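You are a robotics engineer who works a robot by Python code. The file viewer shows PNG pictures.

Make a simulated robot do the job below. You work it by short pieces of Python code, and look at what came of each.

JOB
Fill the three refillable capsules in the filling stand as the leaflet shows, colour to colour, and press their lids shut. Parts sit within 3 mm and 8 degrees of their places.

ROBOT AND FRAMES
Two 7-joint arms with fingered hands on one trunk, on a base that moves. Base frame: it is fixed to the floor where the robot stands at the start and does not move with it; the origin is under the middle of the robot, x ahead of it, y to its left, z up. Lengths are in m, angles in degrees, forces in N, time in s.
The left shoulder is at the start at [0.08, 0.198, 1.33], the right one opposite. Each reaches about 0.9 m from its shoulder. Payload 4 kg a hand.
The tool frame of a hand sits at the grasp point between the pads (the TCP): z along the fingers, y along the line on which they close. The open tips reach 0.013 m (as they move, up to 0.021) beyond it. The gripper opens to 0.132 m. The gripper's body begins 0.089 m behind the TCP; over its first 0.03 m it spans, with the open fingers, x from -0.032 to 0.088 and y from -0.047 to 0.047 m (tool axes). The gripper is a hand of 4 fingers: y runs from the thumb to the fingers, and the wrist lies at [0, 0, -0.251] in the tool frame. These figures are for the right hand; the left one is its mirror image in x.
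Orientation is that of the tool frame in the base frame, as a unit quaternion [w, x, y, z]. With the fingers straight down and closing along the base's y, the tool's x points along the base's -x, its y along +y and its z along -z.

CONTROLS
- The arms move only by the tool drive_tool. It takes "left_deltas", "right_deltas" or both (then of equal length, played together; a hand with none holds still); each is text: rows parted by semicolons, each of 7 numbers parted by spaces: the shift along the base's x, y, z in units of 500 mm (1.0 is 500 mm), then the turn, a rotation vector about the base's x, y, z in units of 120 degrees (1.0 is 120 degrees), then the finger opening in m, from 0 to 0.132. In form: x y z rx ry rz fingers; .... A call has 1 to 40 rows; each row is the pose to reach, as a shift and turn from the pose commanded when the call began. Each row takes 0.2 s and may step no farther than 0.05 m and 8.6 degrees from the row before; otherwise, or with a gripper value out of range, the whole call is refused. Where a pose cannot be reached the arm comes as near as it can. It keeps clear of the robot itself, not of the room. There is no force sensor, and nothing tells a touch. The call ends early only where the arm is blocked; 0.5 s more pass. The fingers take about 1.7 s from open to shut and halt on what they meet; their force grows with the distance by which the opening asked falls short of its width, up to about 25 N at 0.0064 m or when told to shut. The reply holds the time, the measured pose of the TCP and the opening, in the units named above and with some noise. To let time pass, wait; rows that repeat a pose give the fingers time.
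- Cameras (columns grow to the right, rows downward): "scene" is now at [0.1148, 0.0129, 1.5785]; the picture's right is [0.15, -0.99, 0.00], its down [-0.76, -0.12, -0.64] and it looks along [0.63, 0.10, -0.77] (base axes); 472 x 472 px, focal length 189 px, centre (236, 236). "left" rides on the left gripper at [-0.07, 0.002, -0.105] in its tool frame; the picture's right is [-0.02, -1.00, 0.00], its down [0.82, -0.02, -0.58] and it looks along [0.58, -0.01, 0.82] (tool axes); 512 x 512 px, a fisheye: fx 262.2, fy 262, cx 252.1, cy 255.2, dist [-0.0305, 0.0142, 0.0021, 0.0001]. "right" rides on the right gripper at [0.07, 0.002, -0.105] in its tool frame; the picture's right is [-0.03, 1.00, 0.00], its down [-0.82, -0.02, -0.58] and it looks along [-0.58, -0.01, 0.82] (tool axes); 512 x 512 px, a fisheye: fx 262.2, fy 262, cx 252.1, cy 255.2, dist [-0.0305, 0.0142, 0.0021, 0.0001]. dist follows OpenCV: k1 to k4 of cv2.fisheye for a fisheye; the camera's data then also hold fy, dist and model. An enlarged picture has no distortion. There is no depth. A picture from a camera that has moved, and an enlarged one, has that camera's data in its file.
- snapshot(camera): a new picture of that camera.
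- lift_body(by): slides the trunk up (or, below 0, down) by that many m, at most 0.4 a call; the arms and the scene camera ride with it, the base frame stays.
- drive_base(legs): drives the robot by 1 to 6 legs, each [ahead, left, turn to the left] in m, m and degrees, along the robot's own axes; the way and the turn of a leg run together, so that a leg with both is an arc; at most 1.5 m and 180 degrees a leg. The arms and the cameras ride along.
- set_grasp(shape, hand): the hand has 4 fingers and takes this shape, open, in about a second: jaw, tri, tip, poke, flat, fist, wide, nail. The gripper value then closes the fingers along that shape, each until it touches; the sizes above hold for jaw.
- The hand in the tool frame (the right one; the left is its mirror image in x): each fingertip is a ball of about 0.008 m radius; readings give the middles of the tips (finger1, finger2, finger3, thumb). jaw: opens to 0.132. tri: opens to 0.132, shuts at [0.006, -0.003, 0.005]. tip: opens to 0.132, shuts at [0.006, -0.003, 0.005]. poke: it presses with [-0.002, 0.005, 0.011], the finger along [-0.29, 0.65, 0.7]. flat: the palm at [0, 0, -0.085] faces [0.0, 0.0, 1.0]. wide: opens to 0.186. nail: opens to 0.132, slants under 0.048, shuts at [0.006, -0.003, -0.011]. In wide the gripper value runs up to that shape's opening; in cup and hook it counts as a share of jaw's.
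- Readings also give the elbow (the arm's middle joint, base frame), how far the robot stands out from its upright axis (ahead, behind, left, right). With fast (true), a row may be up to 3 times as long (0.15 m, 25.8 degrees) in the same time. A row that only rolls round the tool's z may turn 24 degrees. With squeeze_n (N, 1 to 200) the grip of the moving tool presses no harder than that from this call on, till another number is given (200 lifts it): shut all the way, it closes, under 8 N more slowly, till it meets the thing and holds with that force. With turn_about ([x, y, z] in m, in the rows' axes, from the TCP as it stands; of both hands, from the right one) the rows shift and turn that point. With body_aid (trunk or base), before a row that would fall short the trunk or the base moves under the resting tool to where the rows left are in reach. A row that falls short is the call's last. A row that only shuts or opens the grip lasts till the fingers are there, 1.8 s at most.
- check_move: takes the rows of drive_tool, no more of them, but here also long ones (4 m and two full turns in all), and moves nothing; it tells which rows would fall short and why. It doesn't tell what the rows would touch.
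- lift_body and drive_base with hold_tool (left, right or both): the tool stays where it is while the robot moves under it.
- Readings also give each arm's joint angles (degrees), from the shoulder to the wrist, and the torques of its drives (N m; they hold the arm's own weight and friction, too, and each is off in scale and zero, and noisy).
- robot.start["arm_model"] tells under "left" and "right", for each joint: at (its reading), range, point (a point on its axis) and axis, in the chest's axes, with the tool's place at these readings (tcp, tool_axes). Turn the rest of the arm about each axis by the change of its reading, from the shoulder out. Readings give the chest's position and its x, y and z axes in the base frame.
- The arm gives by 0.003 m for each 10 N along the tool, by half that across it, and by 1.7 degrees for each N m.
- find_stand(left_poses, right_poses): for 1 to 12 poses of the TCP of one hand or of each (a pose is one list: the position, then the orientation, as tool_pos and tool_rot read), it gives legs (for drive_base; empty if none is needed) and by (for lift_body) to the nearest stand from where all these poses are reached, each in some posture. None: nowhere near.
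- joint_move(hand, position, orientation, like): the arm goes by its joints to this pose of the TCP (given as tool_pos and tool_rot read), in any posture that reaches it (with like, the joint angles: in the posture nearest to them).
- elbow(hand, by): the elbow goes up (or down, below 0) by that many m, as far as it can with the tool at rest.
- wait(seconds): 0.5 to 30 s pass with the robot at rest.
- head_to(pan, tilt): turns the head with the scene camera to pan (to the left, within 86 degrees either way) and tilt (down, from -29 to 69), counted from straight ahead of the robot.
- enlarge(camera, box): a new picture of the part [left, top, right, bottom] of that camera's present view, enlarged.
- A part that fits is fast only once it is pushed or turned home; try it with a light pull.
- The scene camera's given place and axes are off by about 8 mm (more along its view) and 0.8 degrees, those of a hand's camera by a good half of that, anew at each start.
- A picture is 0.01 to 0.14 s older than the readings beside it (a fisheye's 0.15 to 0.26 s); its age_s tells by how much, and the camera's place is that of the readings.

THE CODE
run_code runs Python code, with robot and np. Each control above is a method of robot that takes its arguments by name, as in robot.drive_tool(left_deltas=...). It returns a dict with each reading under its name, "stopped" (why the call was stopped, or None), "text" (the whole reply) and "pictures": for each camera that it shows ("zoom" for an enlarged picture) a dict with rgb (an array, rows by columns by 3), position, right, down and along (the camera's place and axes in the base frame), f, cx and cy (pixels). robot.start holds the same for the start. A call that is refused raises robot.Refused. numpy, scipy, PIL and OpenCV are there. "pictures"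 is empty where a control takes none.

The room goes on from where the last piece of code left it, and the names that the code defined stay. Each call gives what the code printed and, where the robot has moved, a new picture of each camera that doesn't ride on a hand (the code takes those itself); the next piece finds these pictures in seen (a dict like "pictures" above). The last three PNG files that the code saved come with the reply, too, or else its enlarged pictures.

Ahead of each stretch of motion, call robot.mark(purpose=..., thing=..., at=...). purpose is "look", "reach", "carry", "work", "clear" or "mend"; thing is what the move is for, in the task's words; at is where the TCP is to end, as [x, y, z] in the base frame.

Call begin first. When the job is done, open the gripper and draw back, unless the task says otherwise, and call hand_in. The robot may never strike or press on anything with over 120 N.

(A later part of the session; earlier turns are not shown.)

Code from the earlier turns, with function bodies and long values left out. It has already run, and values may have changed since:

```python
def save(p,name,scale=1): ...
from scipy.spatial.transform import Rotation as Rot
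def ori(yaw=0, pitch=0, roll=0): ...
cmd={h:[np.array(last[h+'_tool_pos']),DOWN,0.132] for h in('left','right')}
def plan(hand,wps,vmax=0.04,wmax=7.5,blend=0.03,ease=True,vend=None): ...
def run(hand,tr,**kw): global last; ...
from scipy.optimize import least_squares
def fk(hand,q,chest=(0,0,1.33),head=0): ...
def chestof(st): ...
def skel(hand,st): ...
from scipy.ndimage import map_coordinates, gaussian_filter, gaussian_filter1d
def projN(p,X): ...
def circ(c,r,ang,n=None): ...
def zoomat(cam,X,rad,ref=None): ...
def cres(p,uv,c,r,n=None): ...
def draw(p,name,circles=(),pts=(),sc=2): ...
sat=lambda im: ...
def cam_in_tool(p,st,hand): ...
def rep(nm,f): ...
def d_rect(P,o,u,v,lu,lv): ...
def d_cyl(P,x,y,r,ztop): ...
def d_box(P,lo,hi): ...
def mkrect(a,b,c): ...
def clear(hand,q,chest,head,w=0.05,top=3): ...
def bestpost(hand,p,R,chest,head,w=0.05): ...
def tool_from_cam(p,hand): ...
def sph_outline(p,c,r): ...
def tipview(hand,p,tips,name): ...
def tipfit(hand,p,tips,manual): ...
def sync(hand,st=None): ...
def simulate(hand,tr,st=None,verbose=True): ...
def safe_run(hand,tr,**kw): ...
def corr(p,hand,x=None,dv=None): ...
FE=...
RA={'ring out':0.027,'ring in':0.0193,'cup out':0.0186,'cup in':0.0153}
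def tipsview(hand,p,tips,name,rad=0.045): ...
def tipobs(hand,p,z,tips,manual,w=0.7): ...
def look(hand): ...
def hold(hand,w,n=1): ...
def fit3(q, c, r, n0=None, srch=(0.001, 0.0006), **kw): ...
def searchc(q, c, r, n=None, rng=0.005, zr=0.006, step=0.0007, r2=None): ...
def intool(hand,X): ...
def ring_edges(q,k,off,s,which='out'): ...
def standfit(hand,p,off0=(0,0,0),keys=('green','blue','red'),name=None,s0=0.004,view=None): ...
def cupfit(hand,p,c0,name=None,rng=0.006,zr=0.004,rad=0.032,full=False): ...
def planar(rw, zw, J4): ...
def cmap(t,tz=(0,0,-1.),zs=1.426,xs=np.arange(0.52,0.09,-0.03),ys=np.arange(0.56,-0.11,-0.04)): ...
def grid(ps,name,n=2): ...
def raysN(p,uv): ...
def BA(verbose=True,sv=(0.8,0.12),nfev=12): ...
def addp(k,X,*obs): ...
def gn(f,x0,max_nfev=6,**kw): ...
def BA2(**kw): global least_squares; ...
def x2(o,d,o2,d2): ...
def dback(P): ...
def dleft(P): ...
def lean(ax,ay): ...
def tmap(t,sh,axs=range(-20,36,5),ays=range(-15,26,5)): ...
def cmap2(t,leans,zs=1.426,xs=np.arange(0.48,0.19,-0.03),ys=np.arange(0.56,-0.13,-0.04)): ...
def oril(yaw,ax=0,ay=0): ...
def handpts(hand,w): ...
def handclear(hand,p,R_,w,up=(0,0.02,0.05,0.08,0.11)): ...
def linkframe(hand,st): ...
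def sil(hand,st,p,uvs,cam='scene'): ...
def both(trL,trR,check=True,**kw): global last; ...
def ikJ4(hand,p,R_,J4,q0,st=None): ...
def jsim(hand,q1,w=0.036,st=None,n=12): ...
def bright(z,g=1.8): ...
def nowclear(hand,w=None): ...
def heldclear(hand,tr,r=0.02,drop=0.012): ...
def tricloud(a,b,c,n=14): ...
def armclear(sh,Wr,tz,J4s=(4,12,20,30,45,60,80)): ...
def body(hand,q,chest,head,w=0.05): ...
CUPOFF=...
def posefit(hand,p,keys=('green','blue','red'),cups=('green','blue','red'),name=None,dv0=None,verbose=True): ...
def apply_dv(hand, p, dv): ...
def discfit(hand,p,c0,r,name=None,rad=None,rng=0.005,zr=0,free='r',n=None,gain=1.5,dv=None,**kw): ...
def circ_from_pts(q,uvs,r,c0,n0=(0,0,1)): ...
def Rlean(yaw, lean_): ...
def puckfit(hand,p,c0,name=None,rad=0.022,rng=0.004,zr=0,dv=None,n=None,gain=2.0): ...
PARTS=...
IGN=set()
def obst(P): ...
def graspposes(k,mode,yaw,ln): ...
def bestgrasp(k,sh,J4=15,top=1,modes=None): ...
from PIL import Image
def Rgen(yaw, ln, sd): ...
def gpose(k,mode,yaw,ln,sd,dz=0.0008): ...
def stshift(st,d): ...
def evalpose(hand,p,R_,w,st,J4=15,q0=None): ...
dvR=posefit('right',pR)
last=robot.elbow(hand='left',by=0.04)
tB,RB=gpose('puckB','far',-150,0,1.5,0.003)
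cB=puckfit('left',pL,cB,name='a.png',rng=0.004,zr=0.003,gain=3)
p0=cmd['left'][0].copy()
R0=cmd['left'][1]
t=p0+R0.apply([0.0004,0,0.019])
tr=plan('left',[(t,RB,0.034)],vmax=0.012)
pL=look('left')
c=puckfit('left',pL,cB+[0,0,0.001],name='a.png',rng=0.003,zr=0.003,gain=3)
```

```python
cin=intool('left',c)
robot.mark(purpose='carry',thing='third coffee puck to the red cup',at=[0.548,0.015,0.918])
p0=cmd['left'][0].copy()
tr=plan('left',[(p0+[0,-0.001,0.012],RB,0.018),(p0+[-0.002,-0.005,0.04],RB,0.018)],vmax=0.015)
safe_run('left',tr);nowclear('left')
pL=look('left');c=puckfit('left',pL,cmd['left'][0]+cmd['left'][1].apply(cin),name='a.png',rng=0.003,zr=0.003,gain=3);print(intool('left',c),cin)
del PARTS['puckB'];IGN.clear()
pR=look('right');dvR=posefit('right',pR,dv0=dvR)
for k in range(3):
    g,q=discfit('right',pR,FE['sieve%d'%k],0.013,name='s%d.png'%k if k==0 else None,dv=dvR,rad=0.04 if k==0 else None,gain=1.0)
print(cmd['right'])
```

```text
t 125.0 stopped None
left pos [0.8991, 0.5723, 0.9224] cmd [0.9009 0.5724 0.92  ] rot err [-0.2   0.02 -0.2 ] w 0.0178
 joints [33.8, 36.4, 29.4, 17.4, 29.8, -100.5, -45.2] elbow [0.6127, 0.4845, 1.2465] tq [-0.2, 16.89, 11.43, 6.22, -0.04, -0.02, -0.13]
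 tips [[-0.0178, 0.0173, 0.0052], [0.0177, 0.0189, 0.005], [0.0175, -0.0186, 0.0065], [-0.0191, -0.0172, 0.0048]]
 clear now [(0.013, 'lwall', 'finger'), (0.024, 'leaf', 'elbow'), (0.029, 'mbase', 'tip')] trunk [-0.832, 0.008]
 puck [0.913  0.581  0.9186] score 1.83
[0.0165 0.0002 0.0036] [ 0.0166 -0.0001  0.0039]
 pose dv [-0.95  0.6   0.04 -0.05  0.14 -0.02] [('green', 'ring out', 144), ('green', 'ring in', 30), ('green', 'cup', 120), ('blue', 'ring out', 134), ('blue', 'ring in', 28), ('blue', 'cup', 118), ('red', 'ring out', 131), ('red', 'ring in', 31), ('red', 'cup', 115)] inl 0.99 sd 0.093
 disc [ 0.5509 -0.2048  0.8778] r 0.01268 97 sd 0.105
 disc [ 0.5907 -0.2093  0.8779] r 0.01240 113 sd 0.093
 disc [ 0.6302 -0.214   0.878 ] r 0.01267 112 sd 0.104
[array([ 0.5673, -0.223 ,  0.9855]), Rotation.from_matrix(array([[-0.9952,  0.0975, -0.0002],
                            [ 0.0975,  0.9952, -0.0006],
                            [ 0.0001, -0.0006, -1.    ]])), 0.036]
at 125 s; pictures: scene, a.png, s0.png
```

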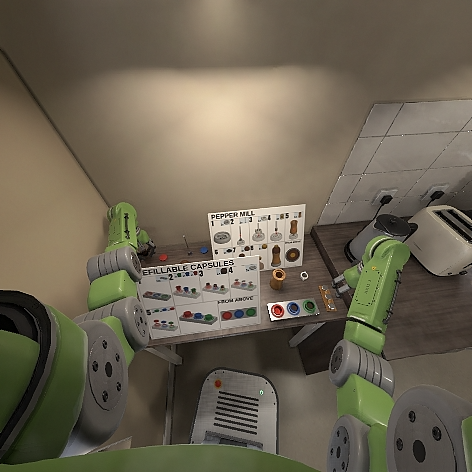

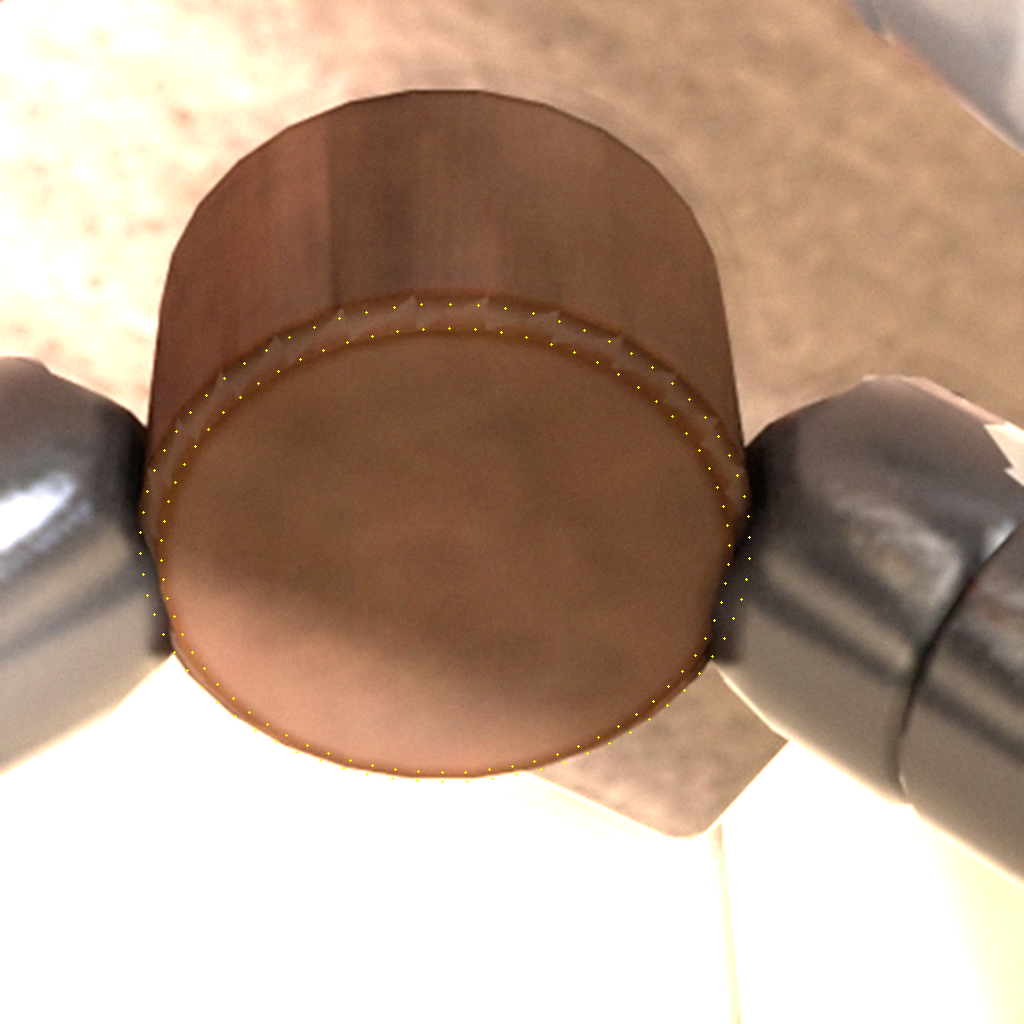

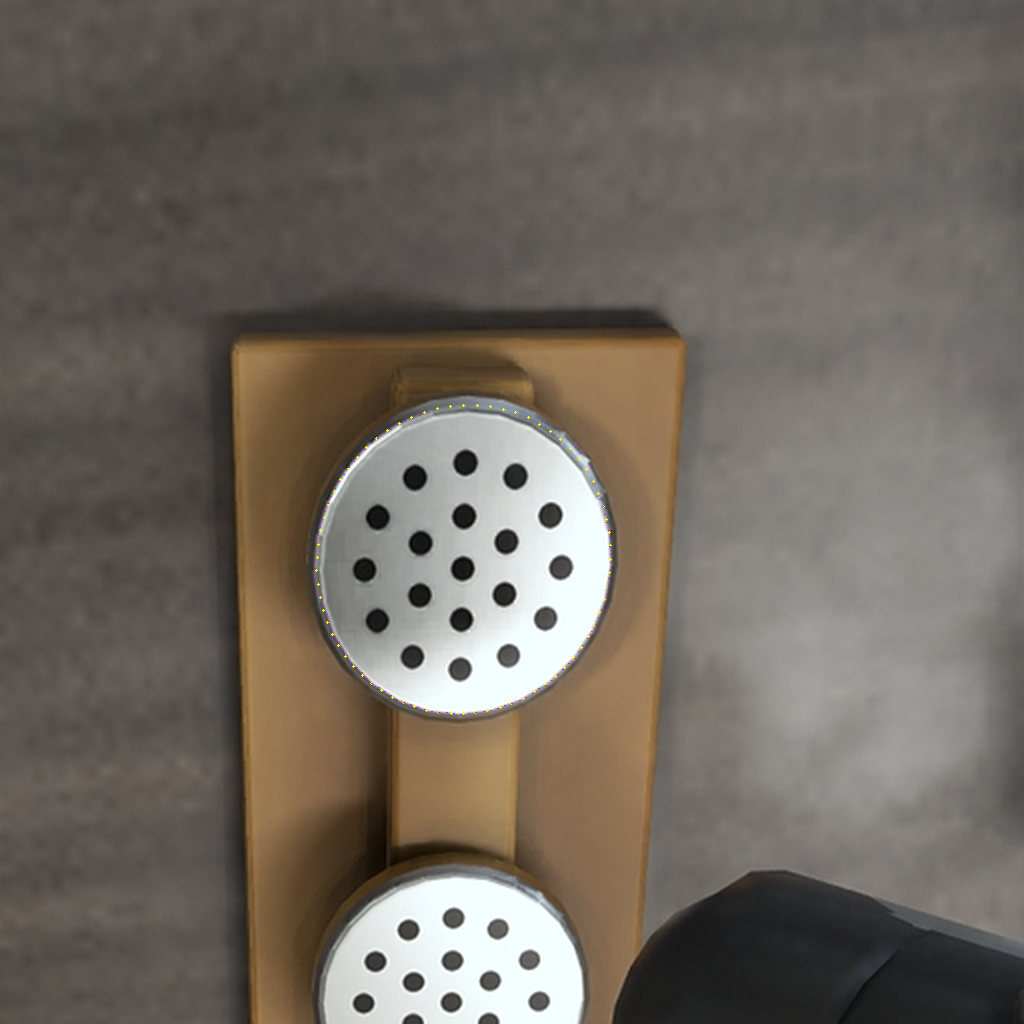

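```python
cin=intool('left',c)
apply_dv('right',pR,dvR)
RP=Rgen(-155,0,1.5)
cr=FE['ring red']+CUPOFF['red']
tP=cr+[0,0,0.0174+0.012]-RP.apply(cin);print(tP)
trL=plan('left',[(tB+[-0.014,-0.02,0.11],RB,0.018),((0.845,0.51,1.05),RB,0.018),((0.80,0.33,1.115),Rgen(-155,-2,0),0.018),((0.775,0.02,1.125),Rgen(-160,0,0),0.018),((0.61,-0.012,1.075),RP,0.018),(tP+[0,-0.003,0.05],RP,0.018),(tP,RP,0.018)],blend=0.07)
simulate('left',trL)
PINR=np.array([-0.018,0,0.005]);RS=ori(-6)
tS=FE['sieve0']+[0,0,0.022]-RS.apply(PINR);print(tS)
trR=plan('right',[(tS+[0.003,-0.002,0.03],RS,0.036),(tS,RS,0.036)],vmax=0.02)
simulate('right',trR)
```

```text
[0.5486 0.0169 0.9349]
0 [0.8956 0.5687 0.9406] [  33.   33.   35.   18.   32. -105.  -43.] 0.0 0.0 [(0.017, 'lwall', 'finger'), (0.032, 'leaf', 'elbow')]
1 [0.8884 0.5592 0.9763] [  33.   27.   46.   19.   35. -112.  -38.] 0.0 0.0 [(0.027, 'lwall', 'finger'), (0.04, 'back', 'wrist')]
2 [0.8752 0.5437 1.0068] [  31.   20.   57.   19.   39. -120.  -33.] 0.0 0.0 [(0.043, 'lwall', 'finger'), (0.053, 'back', 'wrist')]
3 [0.8575 0.5225 1.0324] [  30.   12.   68.   20.   43. -126.  -28.] 0.0 0.0 [(0.064, 'lwall', 'finger'), (0.07, 'back', 'wrist')]
4 [0.8432 0.4957 1.0526] [  27.    6.   77.   20.   46. -130.  -23.] 0.0 0.0 [(0.08, 'leaf', 'cam'), (0.084, 'back', 'wrist')]
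5 [0.8332 0.4628 1.0671] [  23.    1.   84.   20.   48. -133.  -18.] 0.0 0.0 [(0.076, 'leaf', 'cam'), (0.094, 'shaft', 'finger')]
6 [0.8245 0.4279 1.0796] [  19.   -3.   89.   20.   49. -135.  -14.] 0.0 0.0 [(0.076, 'leaf', 'cam'), (0.088, 'shaft', 'tip')]
7 [0.8158 0.3931 1.0922] [  15.   -6.   94.   19.   50. -136.  -10.] 0.0 0.0 [(0.075, 'leaf', 'finger'), (0.094, 'shaft', 'tip')]
8 [0.8079 0.3578 1.1032] [  10.   -7.   94.   24.   54. -141.   -3.] 0.0 0.0 [(0.07, 'leaf', 'finger'), (0.08, 'pep', 'finger')]
9 [0.8015 0.3216 1.111 ] [   6.   -7.   94.   25.   55. -144.    3.] 0.0 0.0 [(0.067, 'leaf', 'finger'), (0.07, 'pep', 'finger')]
10 [0.7967 0.2847 1.1158] [   1.   -5.   94.   23.   56. -144.    7.] 0.0 0.0 [(0.065, 'pep', 'tip'), (0.066, 'leaf', 'finger')]
11 [0.7933 0.2469 1.1177] [  -4.   -2.   92.   21.   55. -143.   11.] 0.0 0.0 [(0.065, 'leaf', 'finger'), (0.066, 'pep', 'tip')]
12 [0.7902 0.209  1.1189] [  -8.    3.   90.   18.   55. -142.   14.] 0.0 0.0 [(0.064, 'leaf', 'finger'), (0.069, 'pep', 'tip')]
13 [0.7872 0.1711 1.1201] [ -12.    8.   86.   16.   54. -141.   16.] 0.0 0.0 [(0.063, 'leaf', 'finger'), (0.071, 'gusset', 'tip')]
14 [0.7841 0.1331 1.1214] [ -16.   14.   81.   14.   53. -139.   18.] 0.0 0.0 [(0.062, 'leaf', 'finger'), (0.075, 'pep', 'tip')]
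15 [0.7811 0.0952 1.1226] [ -19.   21.   74.   12.   52. -137.   20.] 0.0 0.0 [(0.061, 'leaf', 'finger'), (0.078, 'pep', 'tip')]
16 [0.7747 0.0604 1.1226] [ -23.   27.   68.   11.   50. -135.   21.] 0.0 0.0 [(0.056, 'leaf', 'finger'), (0.083, 'pep', 'tip')]
17 [0.7596 0.0339 1.1194] [ -26.   29.   66.   11.   50. -134.   23.] 0.0 0.0 [(0.047, 'leaf', 'finger'), (0.094, 'pep', 'tip')]
18 [0.7356 0.0158 1.1129] [ -29.   28.   67.   10.   49. -133.   26.] 0.0 0.0 [(0.037, 'leaf', 'finger'), (0.111, 'pep', 'tip')]
19 [0.7028 0.006  1.1031] [ -32.   22.   72.   10.   49. -133.   31.] 0.0 0.0 [(0.03, 'leaf', 'finger'), (0.117, 'body', 'tip')]
20 [ 0.6669 -0.001   1.0923] [ -36.   16.   77.   11.   49. -133.   35.] 0.0 0.0 [(0.03, 'leaf', 'finger'), (0.106, 'body', 'tip')]
21 [ 0.6331 -0.0058  1.0788] [ -39.   11.   81.   12.   48. -132.   39.] 0.0 0.0 [(0.048, 'leaf', 'finger'), (0.093, 'body', 'tip')]
22 [ 0.6043 -0.0054  1.0587] [ -42.    5.   83.   14.   47. -130.   41.] 0.0 0.0 [(0.059, 'leaf', 'finger'), (0.075, 'body', 'tip')]
23 [0.5806 0.0004 1.0318] [ -44.   -2.   85.   17.   45. -127.   41.] 0.0 0.0 [(0.06, 'leaf', 'finger'), (0.061, 'body', 'tip')]
24 [0.5599 0.0092 1.0012] [ -46.   -8.   85.   21.   42. -122.   41.] 0.0 0.0 [(0.056, 'leaf', 'finger'), (0.061, 'body', 'tip')]
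25 [0.5489 0.0149 0.9671] [ -47.  -11.   82.   23.   39. -117.   39.] 0.0 0.0 [(0.047, 'leaf', 'finger'), (0.051, 'cups', 'tip')]
26 [0.5486 0.0164 0.9444] [ -47.  -11.   79.   24.   37. -114.   37.] 0.0 0.0 [(0.028, 'cups', 'tip'), (0.04, 'leaf', 'finger')]
27 [0.5486 0.0169 0.9349] [ -47.  -11.   77.   24.   37. -112.   36.] 0.0 0.0 [(0.019, 'cups', 'tip'), (0.034, 'stand', 'tip')]
worst (0.017, 'lwall', 'finger', 0)
[ 0.533  -0.2035  0.9048]
0 [ 0.5619 -0.2201  0.9783] [ 21. -11.  54.  66. 124. 143.   2.] 0.0 0.0 [(0.038, 'mug', 'finger'), (0.064, 'counter', 'tip')]
1 [ 0.5535 -0.2154  0.9642] [ 21. -12.  52.  69. 126. 140.   3.] 0.0 0.0 [(0.043, 'mug', 'finger'), (0.055, 'counter', 'tip')]
2 [ 0.5451 -0.2106  0.9501] [ 21. -14.  50.  71. 128. 138.   5.] 0.0 0.0 [(0.048, 'counter', 'tip'), (0.048, 'mug', 'finger')]
3 [ 0.5379 -0.2065  0.9354] [ 21. -15.  48.  73. 130. 135.   7.] 0.0 0.0 [(0.042, 'counter', 'finger'), (0.048, 'stand', 'tip')]
4 [ 0.5345 -0.2044  0.9192] [ 21. -15.  46.  73. 132. 131.   9.] 0.0 0.0 [(0.033, 'counter', 'finger'), (0.036, 'stand', 'tip')]
5 [ 0.5335 -0.2038  0.909 ] [ 21. -15.  44.  73. 134. 129.  11.] 0.0 0.0 [(0.03, 'counter', 'finger'), (0.03, 'stand', 'tip')]
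6 [ 0.533  -0.2035  0.9048] [ 21. -14.  43.  73. 134. 128.  12.] 0.0 0.0 [(0.027, 'stand', 'tip'), (0.028, 'counter', 'finger')]
worst (0.027, 'stand', 'tip', 6)
at 125 s; pictures: none, as the robot has not moved
```

```python
trR2=hold('right',0.036,len(trL)-len(trR))+trR
both(trL,trR2);nowclear('left')
pL=look('left');dvL=posefit('left',pL,keys=('blue','red','green'),cups=('blue','red','green'));apply_dv('left',pL,dvL)
n=cmd['left'][1].apply(RB.inv().apply([0,0,1]))
c=puckfit('left',pL,cmd['left'][0]+cmd['left'][1].apply(cin),name='a.png',rng=0.003,zr=0.002,gain=1.5,dv=dvL,rad=0.035);print(intool('left',c),cin,'off',(c-cr)*1000,'n',n)
Image.fromarray(pL['rgb'].astype(np.uint8)).resize((1024,1024),Image.BICUBIC).save('l.png')
```

```text
t 131.9 stopped None
left pos [0.5525, 0.0148, 0.9347] cmd [0.5486 0.0169 0.9349] rot err [ 0.05 -0.09 -0.16] w 0.0175
 joints [-46.2, -10.4, 76.7, 25.8, 37.8, -114.5, 36.4] elbow [0.4176, 0.2872, 1.2137] tq [-0.32, 10.49, 11.65, 6.57, -0.02, -0.05, -0.12]
 tips [[-0.0178, 0.0173, 0.0052], [0.0181, 0.0191, 0.0052], [0.0184, -0.017, 0.0047], [-0.0191, -0.0172, 0.0048]]
t 131.9 stopped None
right pos [0.5345, -0.2052, 0.9048] cmd [ 0.533  -0.2035  0.9048] rot err [ 0.23 -0.01 -0.07] w 0.0345
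 joints [21.2, -16.5, 49.2, 69.5, 134.4, 128.0, 11.7] elbow [0.2942, -0.0133, 1.1283] tq [-0.39, 12.77, 8.43, 4.22, -0.24, -0.04, 0.35]
 tips [[0.0179, 0.0259, 0.0062], [-0.0175, 0.0265, 0.0055], [-0.0176, -0.0244, 0.0046], [0.0183, -0.0259, 0.0058]]
 clear now [(0.019, 'cups', 'tip'), (0.034, 'stand', 'tip'), (0.035, 'leaf', 'finger')] trunk [-0.832, 0.008]
 pose dv [ 0.34 -0.82  0.26 -0.11 -0.15  0.09] [('green', 'ring out', 97), ('green', 'ring in', 35), ('green', 'cup', 114), ('blue', 'ring out', 95), ('blue', 'cup', 33), ('red', 'ring out', 75), ('red', 'cup', 74)] inl 0.98 sd 0.114
 puck [0.5646 0.0213 0.9314] score 1.42
[0.0156 0.0004 0.003 ] [0.0165 0.0002 0.0036] off [ 1.0117 -2.4339 29.6174] n [-0.0024  0.001   1.    ]
at 132 s; pictures: scene, a.png, l.png
```

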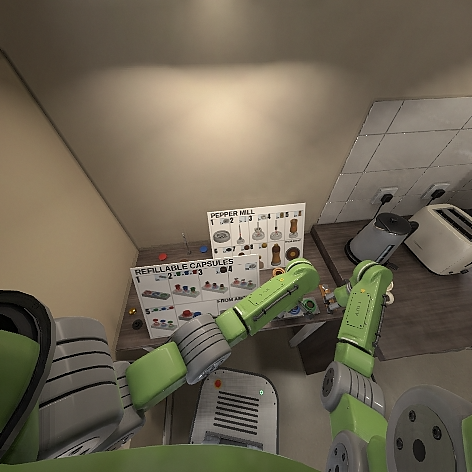

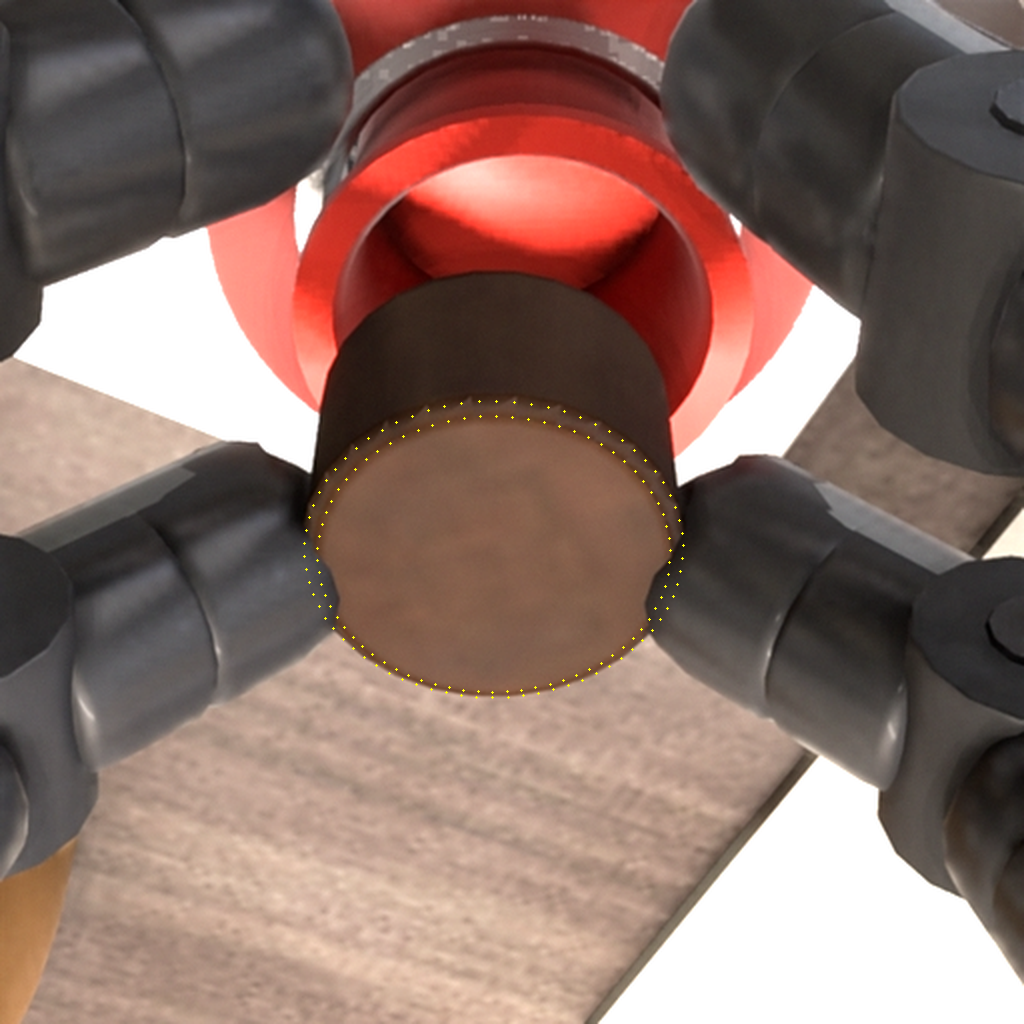

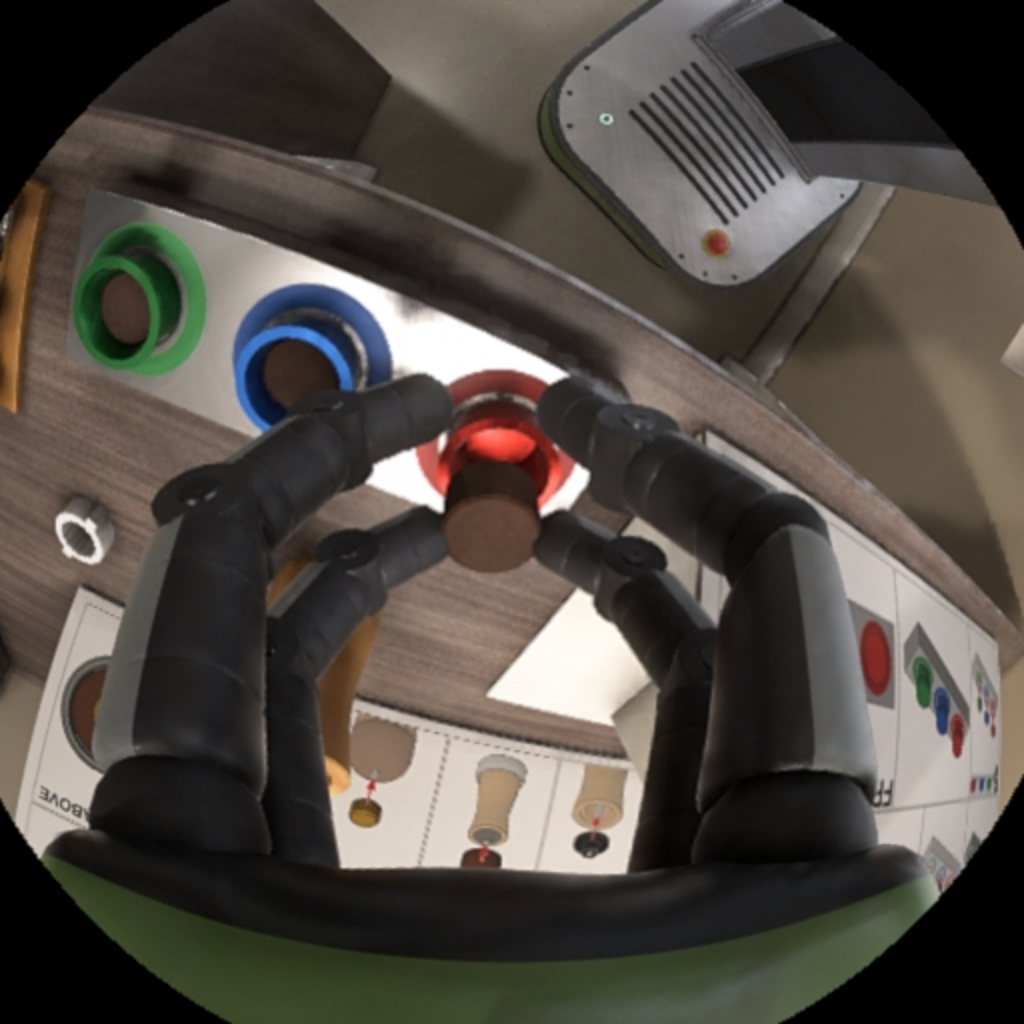

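```python
def puckbottom(hand,p,c,dv,name=None):
    zz=zoomat(hand,c+[0,0,-0.008],0.026,p);q=corr(zz,hand,dv=dv)
    o=np.array(q['position']);a0=np.arctan2(*(o-c)[1::-1]);ang=a0+np.radians(np.linspace(-65,65,60))
    img=gaussian_filter(np.log(np.asarray(q['rgb']).astype(float)+8),(1.5,1.5,0));G=np.sqrt((np.gradient(img,axis=0)**2+np.gradient(img,axis=1)**2).sum(2));G=np.minimum(G/np.percentile(G,97),1)
    g=np.arange(-0.003,0.00301,0.0001);D=np.array(np.meshgrid(g,g,[0])).reshape(3,-1).T+c+[0,0,-0.0164]
    a=projN(q,(D[:,None]+circ([0,0,0],0.0129,ang)[None]).reshape(-1,3));s=map_coordinates(G,[a[:,1]-.5,a[:,0]-.5],order=1).reshape(len(D),-1).mean(1);b=D[np.argmax(s)]
    print(' bottom-top',(b-c)*1000,s.max().round(2))
    if name: draw(bright(q,1.5),name,[(c,0.01275),(b,0.0129),(cr,RA['cup in'])])
    return b
b=puckbottom('left',pL,c,dvL)
cin2=(intool('left',c)+cin)/2
t=cr+[0,0,0.0174+0.003]-RP.apply(cin2)
print(t-cmd['left'][0])
safe_run('left',plan('left',[(t+[0,0,0.003],RP,0.018),(t,RP,0.018)],vmax=0.01))
pL=look('left');dvL=posefit('left',pL,dv0=dvL);apply_dv('left',pL,dvL)
c=puckfit('left',pL,cmd['left'][0]+cmd['left'][1].apply(cin),rng=0.003,zr=0.002,gain=1.5,dv=dvL,rad=0.035);print(intool('left',c),cin,'off',(c-cr)*1000)
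b=puckbottom('left',pL,c,dvL,'a.png')
```

```text
bottom-top [  0.1   0.1 -16.4] 0.89
[-0.0014  0.0022 -0.0089]
t 132.5 stopped None
left pos [0.551, 0.0157, 0.9248] cmd [0.549  0.0172 0.9256] rot err [ 0.05 -0.09 -0.16] w 0.0175
 joints [-46.4, -10.7, 75.7, 26.1, 37.0, -113.1, 35.7] elbow [0.417, 0.287, 1.2123] tq [0.05, 9.83, 11.74, 7.08, -0.04, 0.03, -0.17]
 tips [[-0.0178, 0.0173, 0.0052], [0.0181, 0.0191, 0.0052], [0.0184, -0.017, 0.0047], [-0.0191, -0.0172, 0.0048]]
 pose dv [-0.81 -1.39  0.03 -0.22 -0.    0.04] [('green', 'ring out', 96), ('green', 'ring in', 34), ('green', 'cup', 113), ('blue', 'ring out', 93), ('blue', 'cup', 30), ('red', 'ring out', 71), ('red', 'ring in', 19), ('red', 'cup', 74)] inl 0.99 sd 0.107
 puck [0.5633 0.023  0.9225] score 1.39
[0.0156 0.0004 0.003 ] [0.0165 0.0002 0.0036] off [-0.2856 -0.7883 20.7169]
 bottom-top [  0.    0.1 -16.4] 0.84
at 132 s; pictures: scene, a.png
```

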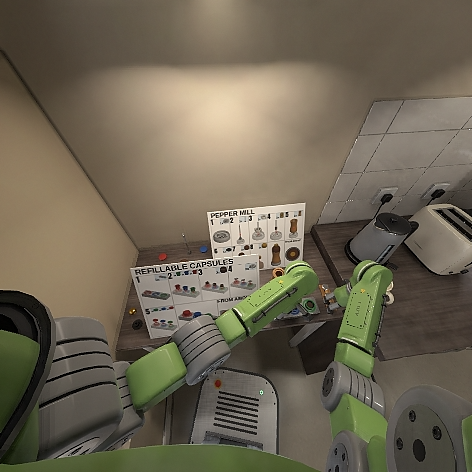

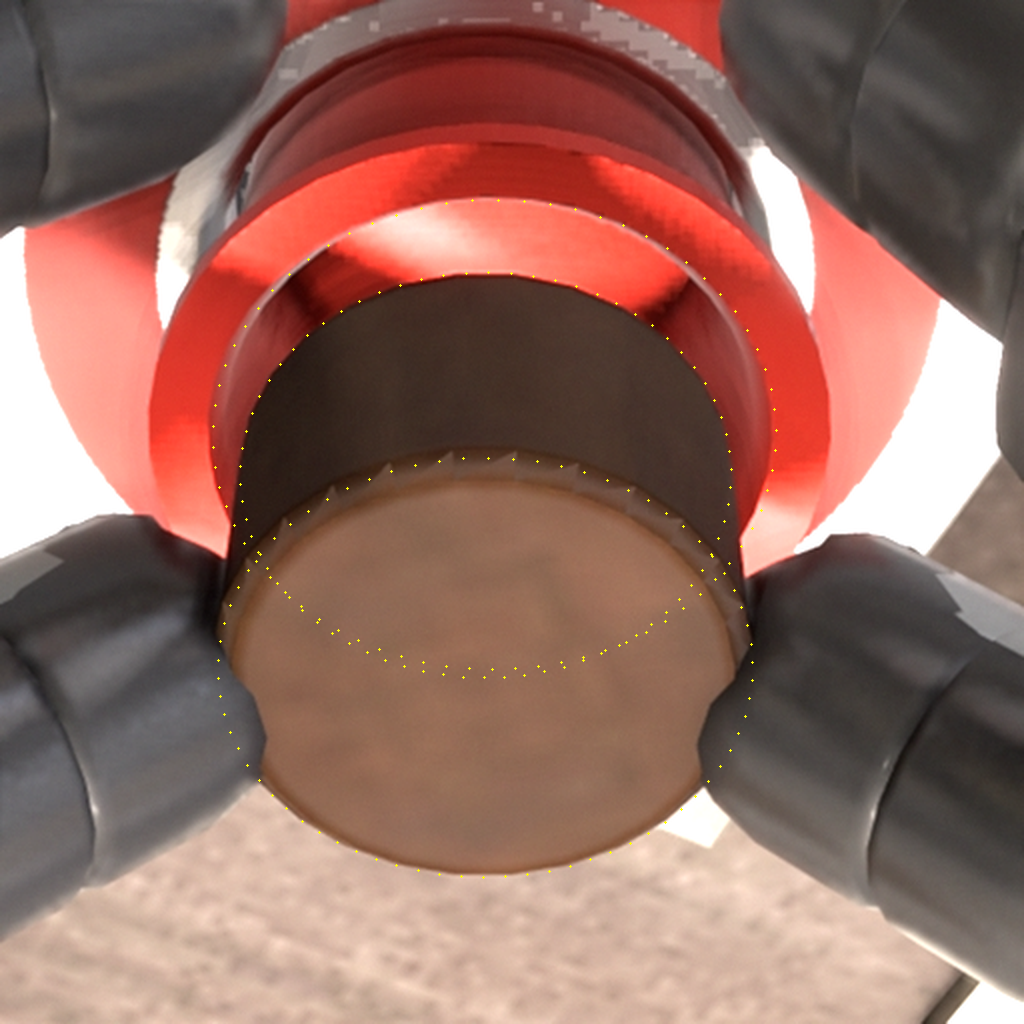

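```python
t=cmd['left'][0]+[0.0,0.0007,-0.0082]
safe_run('left',plan('left',[(t,RP,0.018)],vmax=0.005))
pL=look('left');dvL=posefit('left',pL,dv0=dvL);apply_dv('left',pL,dvL)
c=puckfit('left',pL,cmd['left'][0]+cmd['left'][1].apply(cin),rng=0.003,zr=0.002,gain=1.5,dv=dvL,rad=0.035,name='a.png');print(intool('left',c),'off',(c-cr)*1000)
if np.linalg.norm((c-cr)[:2])<0.0014 and (c-cr)[2]<0.0145:
    robot.mark(purpose='clear',thing='coffee puck in the red cup',at=cmd['left'][0].round(3).tolist())
    run('left',hold('left',0.046,1))
    pL=look('left');dvL=posefit('left',pL,dv0=dvL);apply_dv('left',pL,dvL)
    c=puckfit('left',pL,cr+[0,0,-0.007],rng=0.003,zr=0.003,gain=1.5,dv=dvL,rad=0.035,name='b.png');print('off',(c-cr)*1000)
```

```text
t 133.4 stopped None
left pos [0.551, 0.0189, 0.9178] cmd [0.5491 0.0174 0.9174] rot err [ 0.05 -0.09  0.29] w 0.0176
 joints [-46.3, -10.7, 74.7, 26.2, 36.4, -111.9, 35.6] elbow [0.4136, 0.2882, 1.2024] tq [-0.72, 9.42, 11.26, 6.49, -0.08, -0.04, -0.12]
 tips [[-0.0178, 0.0173, 0.0052], [0.0181, 0.0191, 0.0052], [0.0184, -0.017, 0.0047], [-0.0191, -0.0172, 0.0048]]
 pose dv [ 1.32  0.64  0.07 -0.32  0.34  0.02] [('green', 'ring out', 98), ('green', 'ring in', 39), ('green', 'cup', 98), ('blue', 'ring out', 91), ('blue', 'cup', 28), ('red', 'ring out', 63), ('red', 'ring in', 16), ('red', 'cup', 55)] inl 0.98 sd 0.123
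 puck [0.564  0.0255 0.9141] score 1.34
[0.0159 0.0004 0.0033] off [ 0.3564  1.7847 12.3074]
at 134 s; pictures: scene, a.png
```

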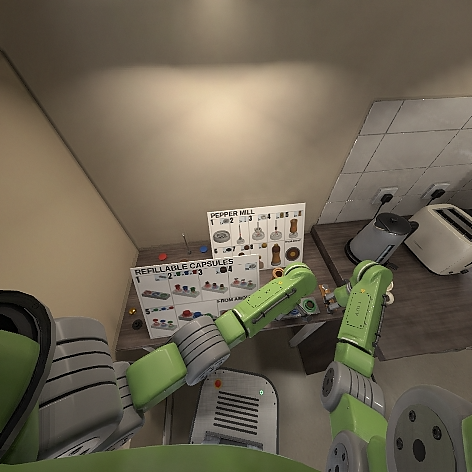

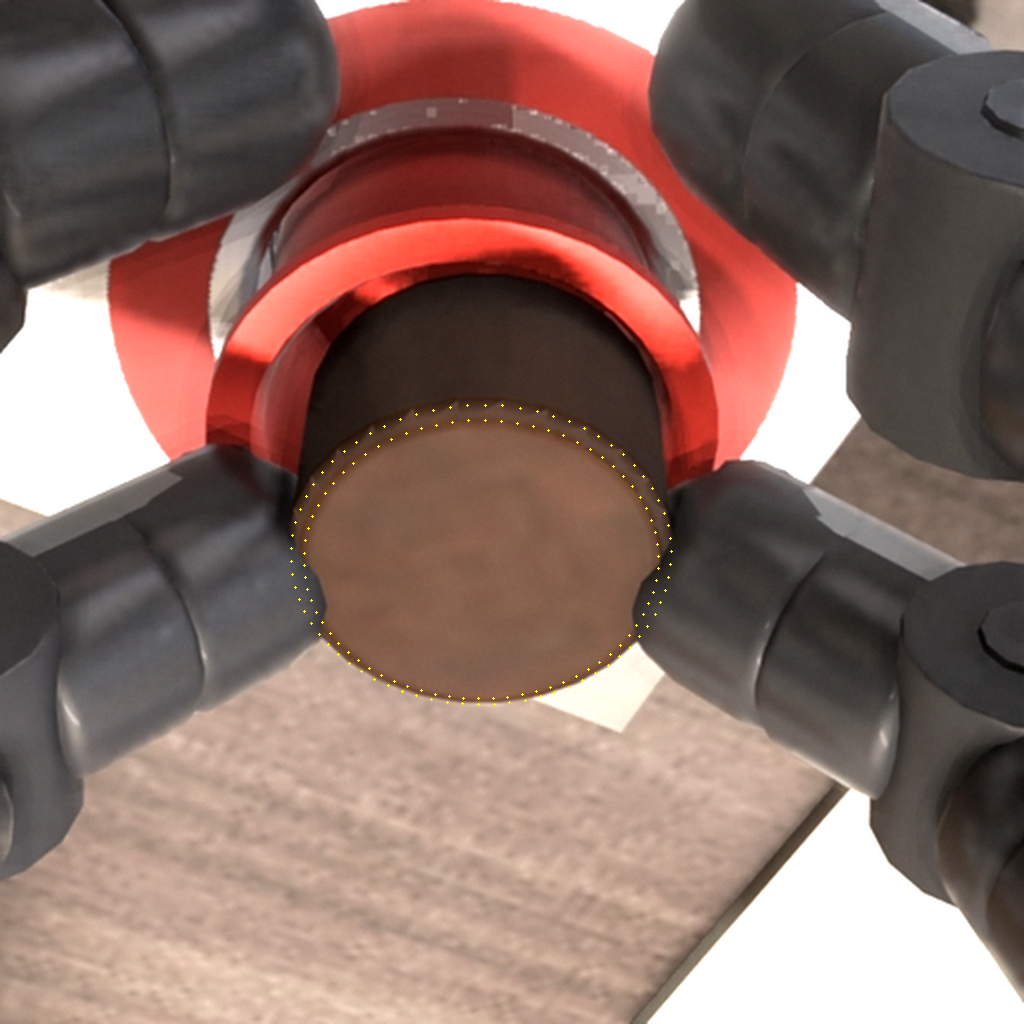

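```python
t=cmd['left'][0]+[-0.0002,-0.0015,0.0]
R_=cmd['left'][1]
run('left',[(t,R_,0.018),(t,R_,0.018),(t,R_,0.046)])
pL=look('left');dvL=posefit('left',pL,dv0=dvL);apply_dv('left',pL,dvL)
c=puckfit('left',pL,cr+[0,0,-0.007],rng=0.003,zr=0.003,gain=1.5,dv=dvL,rad=0.035,name='b.png');print('off',(c-cr)*1000)
pR=look('right');dvR=posefit('right',pR,dv0=dvR)
zz=zoomat('right',FE['sieve0'],0.03,pR);save(zz,'s0.png') if False else Image.fromarray(zz['rgb'].astype(np.uint8)).save('s0.png')
Image.fromarray(pR['rgb'].astype(np.uint8)).resize((1024,1024),Image.BICUBIC).save('r.png')
```

```text
t 135.2 stopped None
left pos [0.5489, 0.0178, 0.9168] cmd [0.5493 0.0175 0.9176] rot err [ 0.12 -0.36 -0.03] w 0.0448
 joints [-46.4, -10.4, 74.4, 26.0, 36.3, -111.7, 35.6] elbow [0.4136, 0.2855, 1.2014] tq [-0.26, 9.98, 11.8, 6.58, 0.02, -0.06, -0.12]
 tips [[-0.0185, 0.0308, 0.0047], [0.0181, 0.0299, 0.0049], [0.018, -0.0297, 0.0046], [-0.0182, -0.0306, 0.0059]]
 pose dv [ 1.11 -0.99  0.55 -0.14  0.18  0.03] [('green', 'ring out', 98), ('green', 'ring in', 41), ('green', 'cup', 85), ('blue', 'ring out', 68), ('red', 'ring out', 106), ('red', 'ring in', 26), ('red', 'cup', 120)] inl 0.99 sd 0.101
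 puck [0.5602 0.0228 0.899 ] score 0.73
off [-3.4 -1.  -2.8]
 pose dv [-2.08  0.81 -0.77 -0.06  0.02 -0.03] [('green', 'ring out', 63), ('green', 'ring in', 25), ('green', 'cup', 40), ('blue', 'ring out', 127), ('blue', 'ring in', 60), ('blue', 'cup', 109), ('red', 'ring out', 52), ('red', 'ring in', 45)] inl 0.98 sd 0.102
at 135 s; pictures: scene, b.png, s0.png, r.png
```

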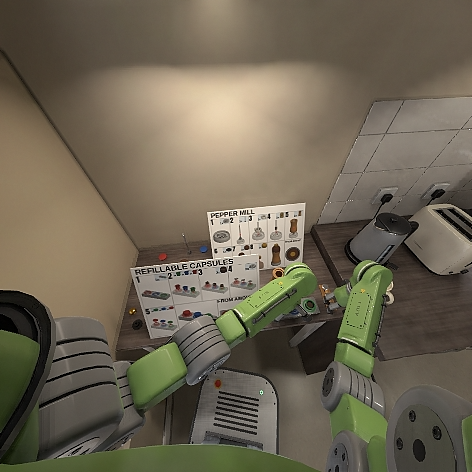

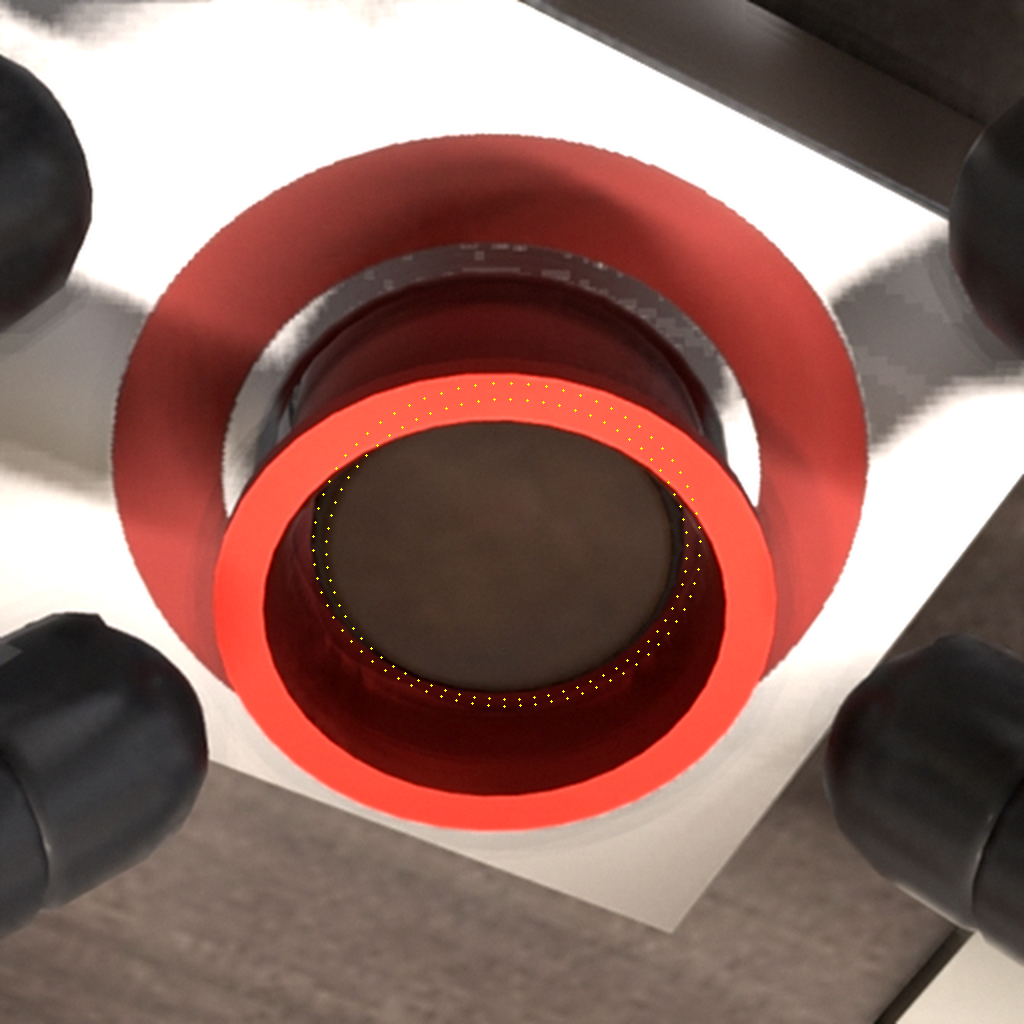

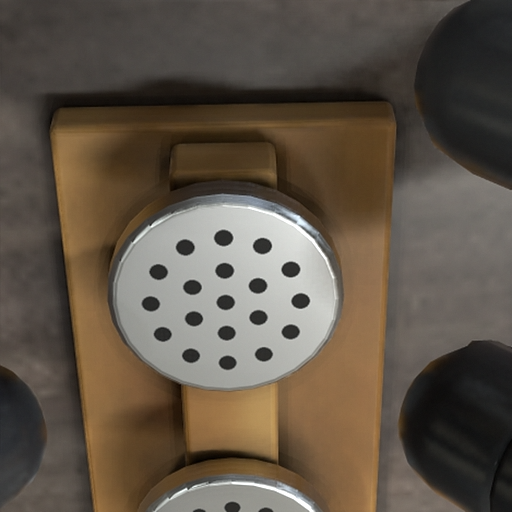

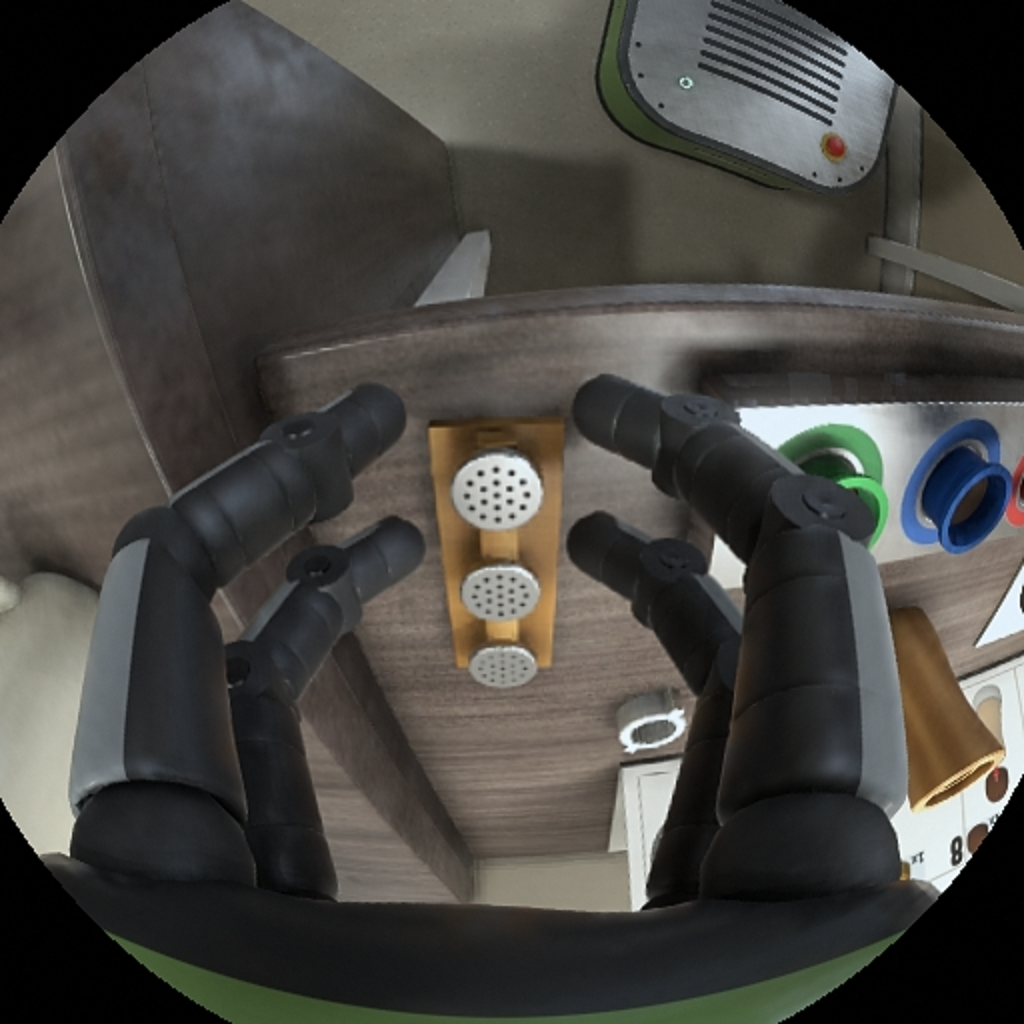

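```python
import cv2
from scipy import ndimage as ndi
def holes(q,c,rs=0.0115,n=None):
    g=np.asarray(q['rgb']).astype(float).mean(2);uv=projN(q,circ(c,rs,np.linspace(0,6.283,60),n))
    m=np.zeros(g.shape,np.uint8);cv2.fillPoly(m,[np.round(uv).astype(np.int32)],1)
    px=np.linalg.norm(projN(q,np.array([c+[0,0.001,0]]))-projN(q,np.array([c])));px=max(px,np.linalg.norm(projN(q,np.array([c+[0.001,0,0]]))-projN(q,np.array([c]))))
    gs=gaussian_filter(g,px*0.12);k=int(px*3.2)|1
    bg=cv2.morphologyEx(gs.astype(np.float32),cv2.MORPH_CLOSE,cv2.getStructuringElement(cv2.MORPH_ELLIPSE,(k,k)))
    d=(bg-gs)/(bg+10);thr=0.5*np.percentile(d[m>0],95)
    lab,nl=ndi.label(d>thr);out=[]
    for i in range(1,nl+1):
        yy,xx=np.nonzero(lab==i);a=len(xx)/px**2
        if 1.0<a<5 and m[int(yy.mean()),int(xx.mean())] and max(np.ptp(xx),np.ptp(yy))<3.0*px: out.append((xx.mean()+.5,yy.mean()+.5))
    return np.array(out)
HR=[0.0045,0.0086]
def holemodel(HR_=None):
    r1,r2=HR_ or HR
    return np.array([[0,0,0]]+[[r1*np.cos(a),r1*np.sin(a),0] for a in np.arange(6)*np.pi/3]+[[r2*np.cos(a),r2*np.sin(a),0] for a in np.arange(12)*np.pi/6])
def sievefit(hand,p,c0,dv=None,name=None,rs=0.0135,rad=0.02,fixz=False,n0=None,gain=1.0):
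    zz=zoomat(hand,c0,rad,p);q=corr(zz,hand,dv=dv);c0=np.array(c0,float);uv=holes(q,c0,rs);o=np.array(q['position']);d=raysN(q,uv)
    X=o+d*((c0[2]-o[2])/d[:,2])[:,None];M=holemodel();best=None
    for i in range(len(X)):
        if np.linalg.norm(X[i]-c0)>0.007: continue
        for a in np.arange(0,60,3):
            Y=X[i]+Rot.from_euler('z',a,degrees=True).apply(M);e=np.minimum(np.linalg.norm(X[:,None]-Y[None],axis=2).min(1),0.0012).sum()
            if best is None or e<best[0]: best=(e,X[i],a)
    x=np.r_[best[1]*1000,0,0,best[2]]
    def pts(x): return x[:3]/1000+(Rot.from_rotvec(np.radians([x[3],x[4],0]))*Rot.from_euler('z',x[5],degrees=True)).apply(M)
    for it in range(3):
        U=projN(q,pts(x));D=np.linalg.norm(uv[:,None]-U[None],axis=2);j=D.argmin(1);px=np.linalg.norm(U[1]-U[0])/4.5;ok=D.min(1)<px*(1.6 if it==0 else 0.7)
        so=least_squares(lambda x:np.r_[(projN(q,pts(x))[j[ok]]-uv[ok]).ravel()/px,(x[2]-c0[2]*1000)*(10 if fixz else 0)],x,loss='cauchy',f_scale=0.1);x=so.x
    n=Rot.from_rotvec(np.radians([x[3],x[4],0])).apply([0,0,1]);c=x[:3]/1000
    print(' sieve',c,'tilt',np.degrees(n[:2]).round(1),'yaw %.1f'%x[5],ok.sum(),'/',len(uv),'sd %.3f'%np.std(so.fun))
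    if name: draw(bright(q,gain),name,[(c,0.013,n)]+[(y,0.0003,n) for y in pts(x)])
    sievefit.last=(q,uv,j,ok,x);return c,n
c,n=sievefit('right',pR,FE['sieve0'],dv=dvR,fixz=True)
q,uv,j,ok,x=sievefit.last;o=np.array(q['position']);d=raysN(q,uv);X=o+d*((FE['sieve0'][2]-o[2])/d[:,2])[:,None];rr=np.linalg.norm(X-X[j==0],axis=1)
print(np.sort(rr)*1000)
HR=[rr[(j>0)&(j<7)].mean(),rr[j>=7].mean()];print(HR)
for k in range(3): c,n=sievefit('right',pR,FE['sieve%d'%k],dv=dvR,name='s%d.png'%k,gain=1.3)
```

```text
sieve [ 0.5518 -0.2049  0.8778] tilt [ 1.  -0.1] yaw 53.5 19 / 19 sd 0.087
[0.     4.248  4.2613 4.2664 4.2793 4.2798 4.289  8.5046 8.5076 8.5139
 8.5164 8.5185 8.5206 8.5214 8.5216 8.5303 8.5328 8.5329 8.5337]
[np.float64(0.004270643388339898), np.float64(0.008521188534931017)]
 sieve [ 0.5518 -0.2049  0.8778] tilt [0. 0.] yaw 53.5 19 / 19 sd 0.011
 sieve [ 0.5917 -0.2094  0.8776] tilt [0.  0.1] yaw 53.5 19 / 19 sd 0.010
 sieve [ 0.6315 -0.2139  0.8776] tilt [0. 0.] yaw 53.5 19 / 19 sd 0.010
at 135 s; pictures: s0.png, s1.png, s2.png
```

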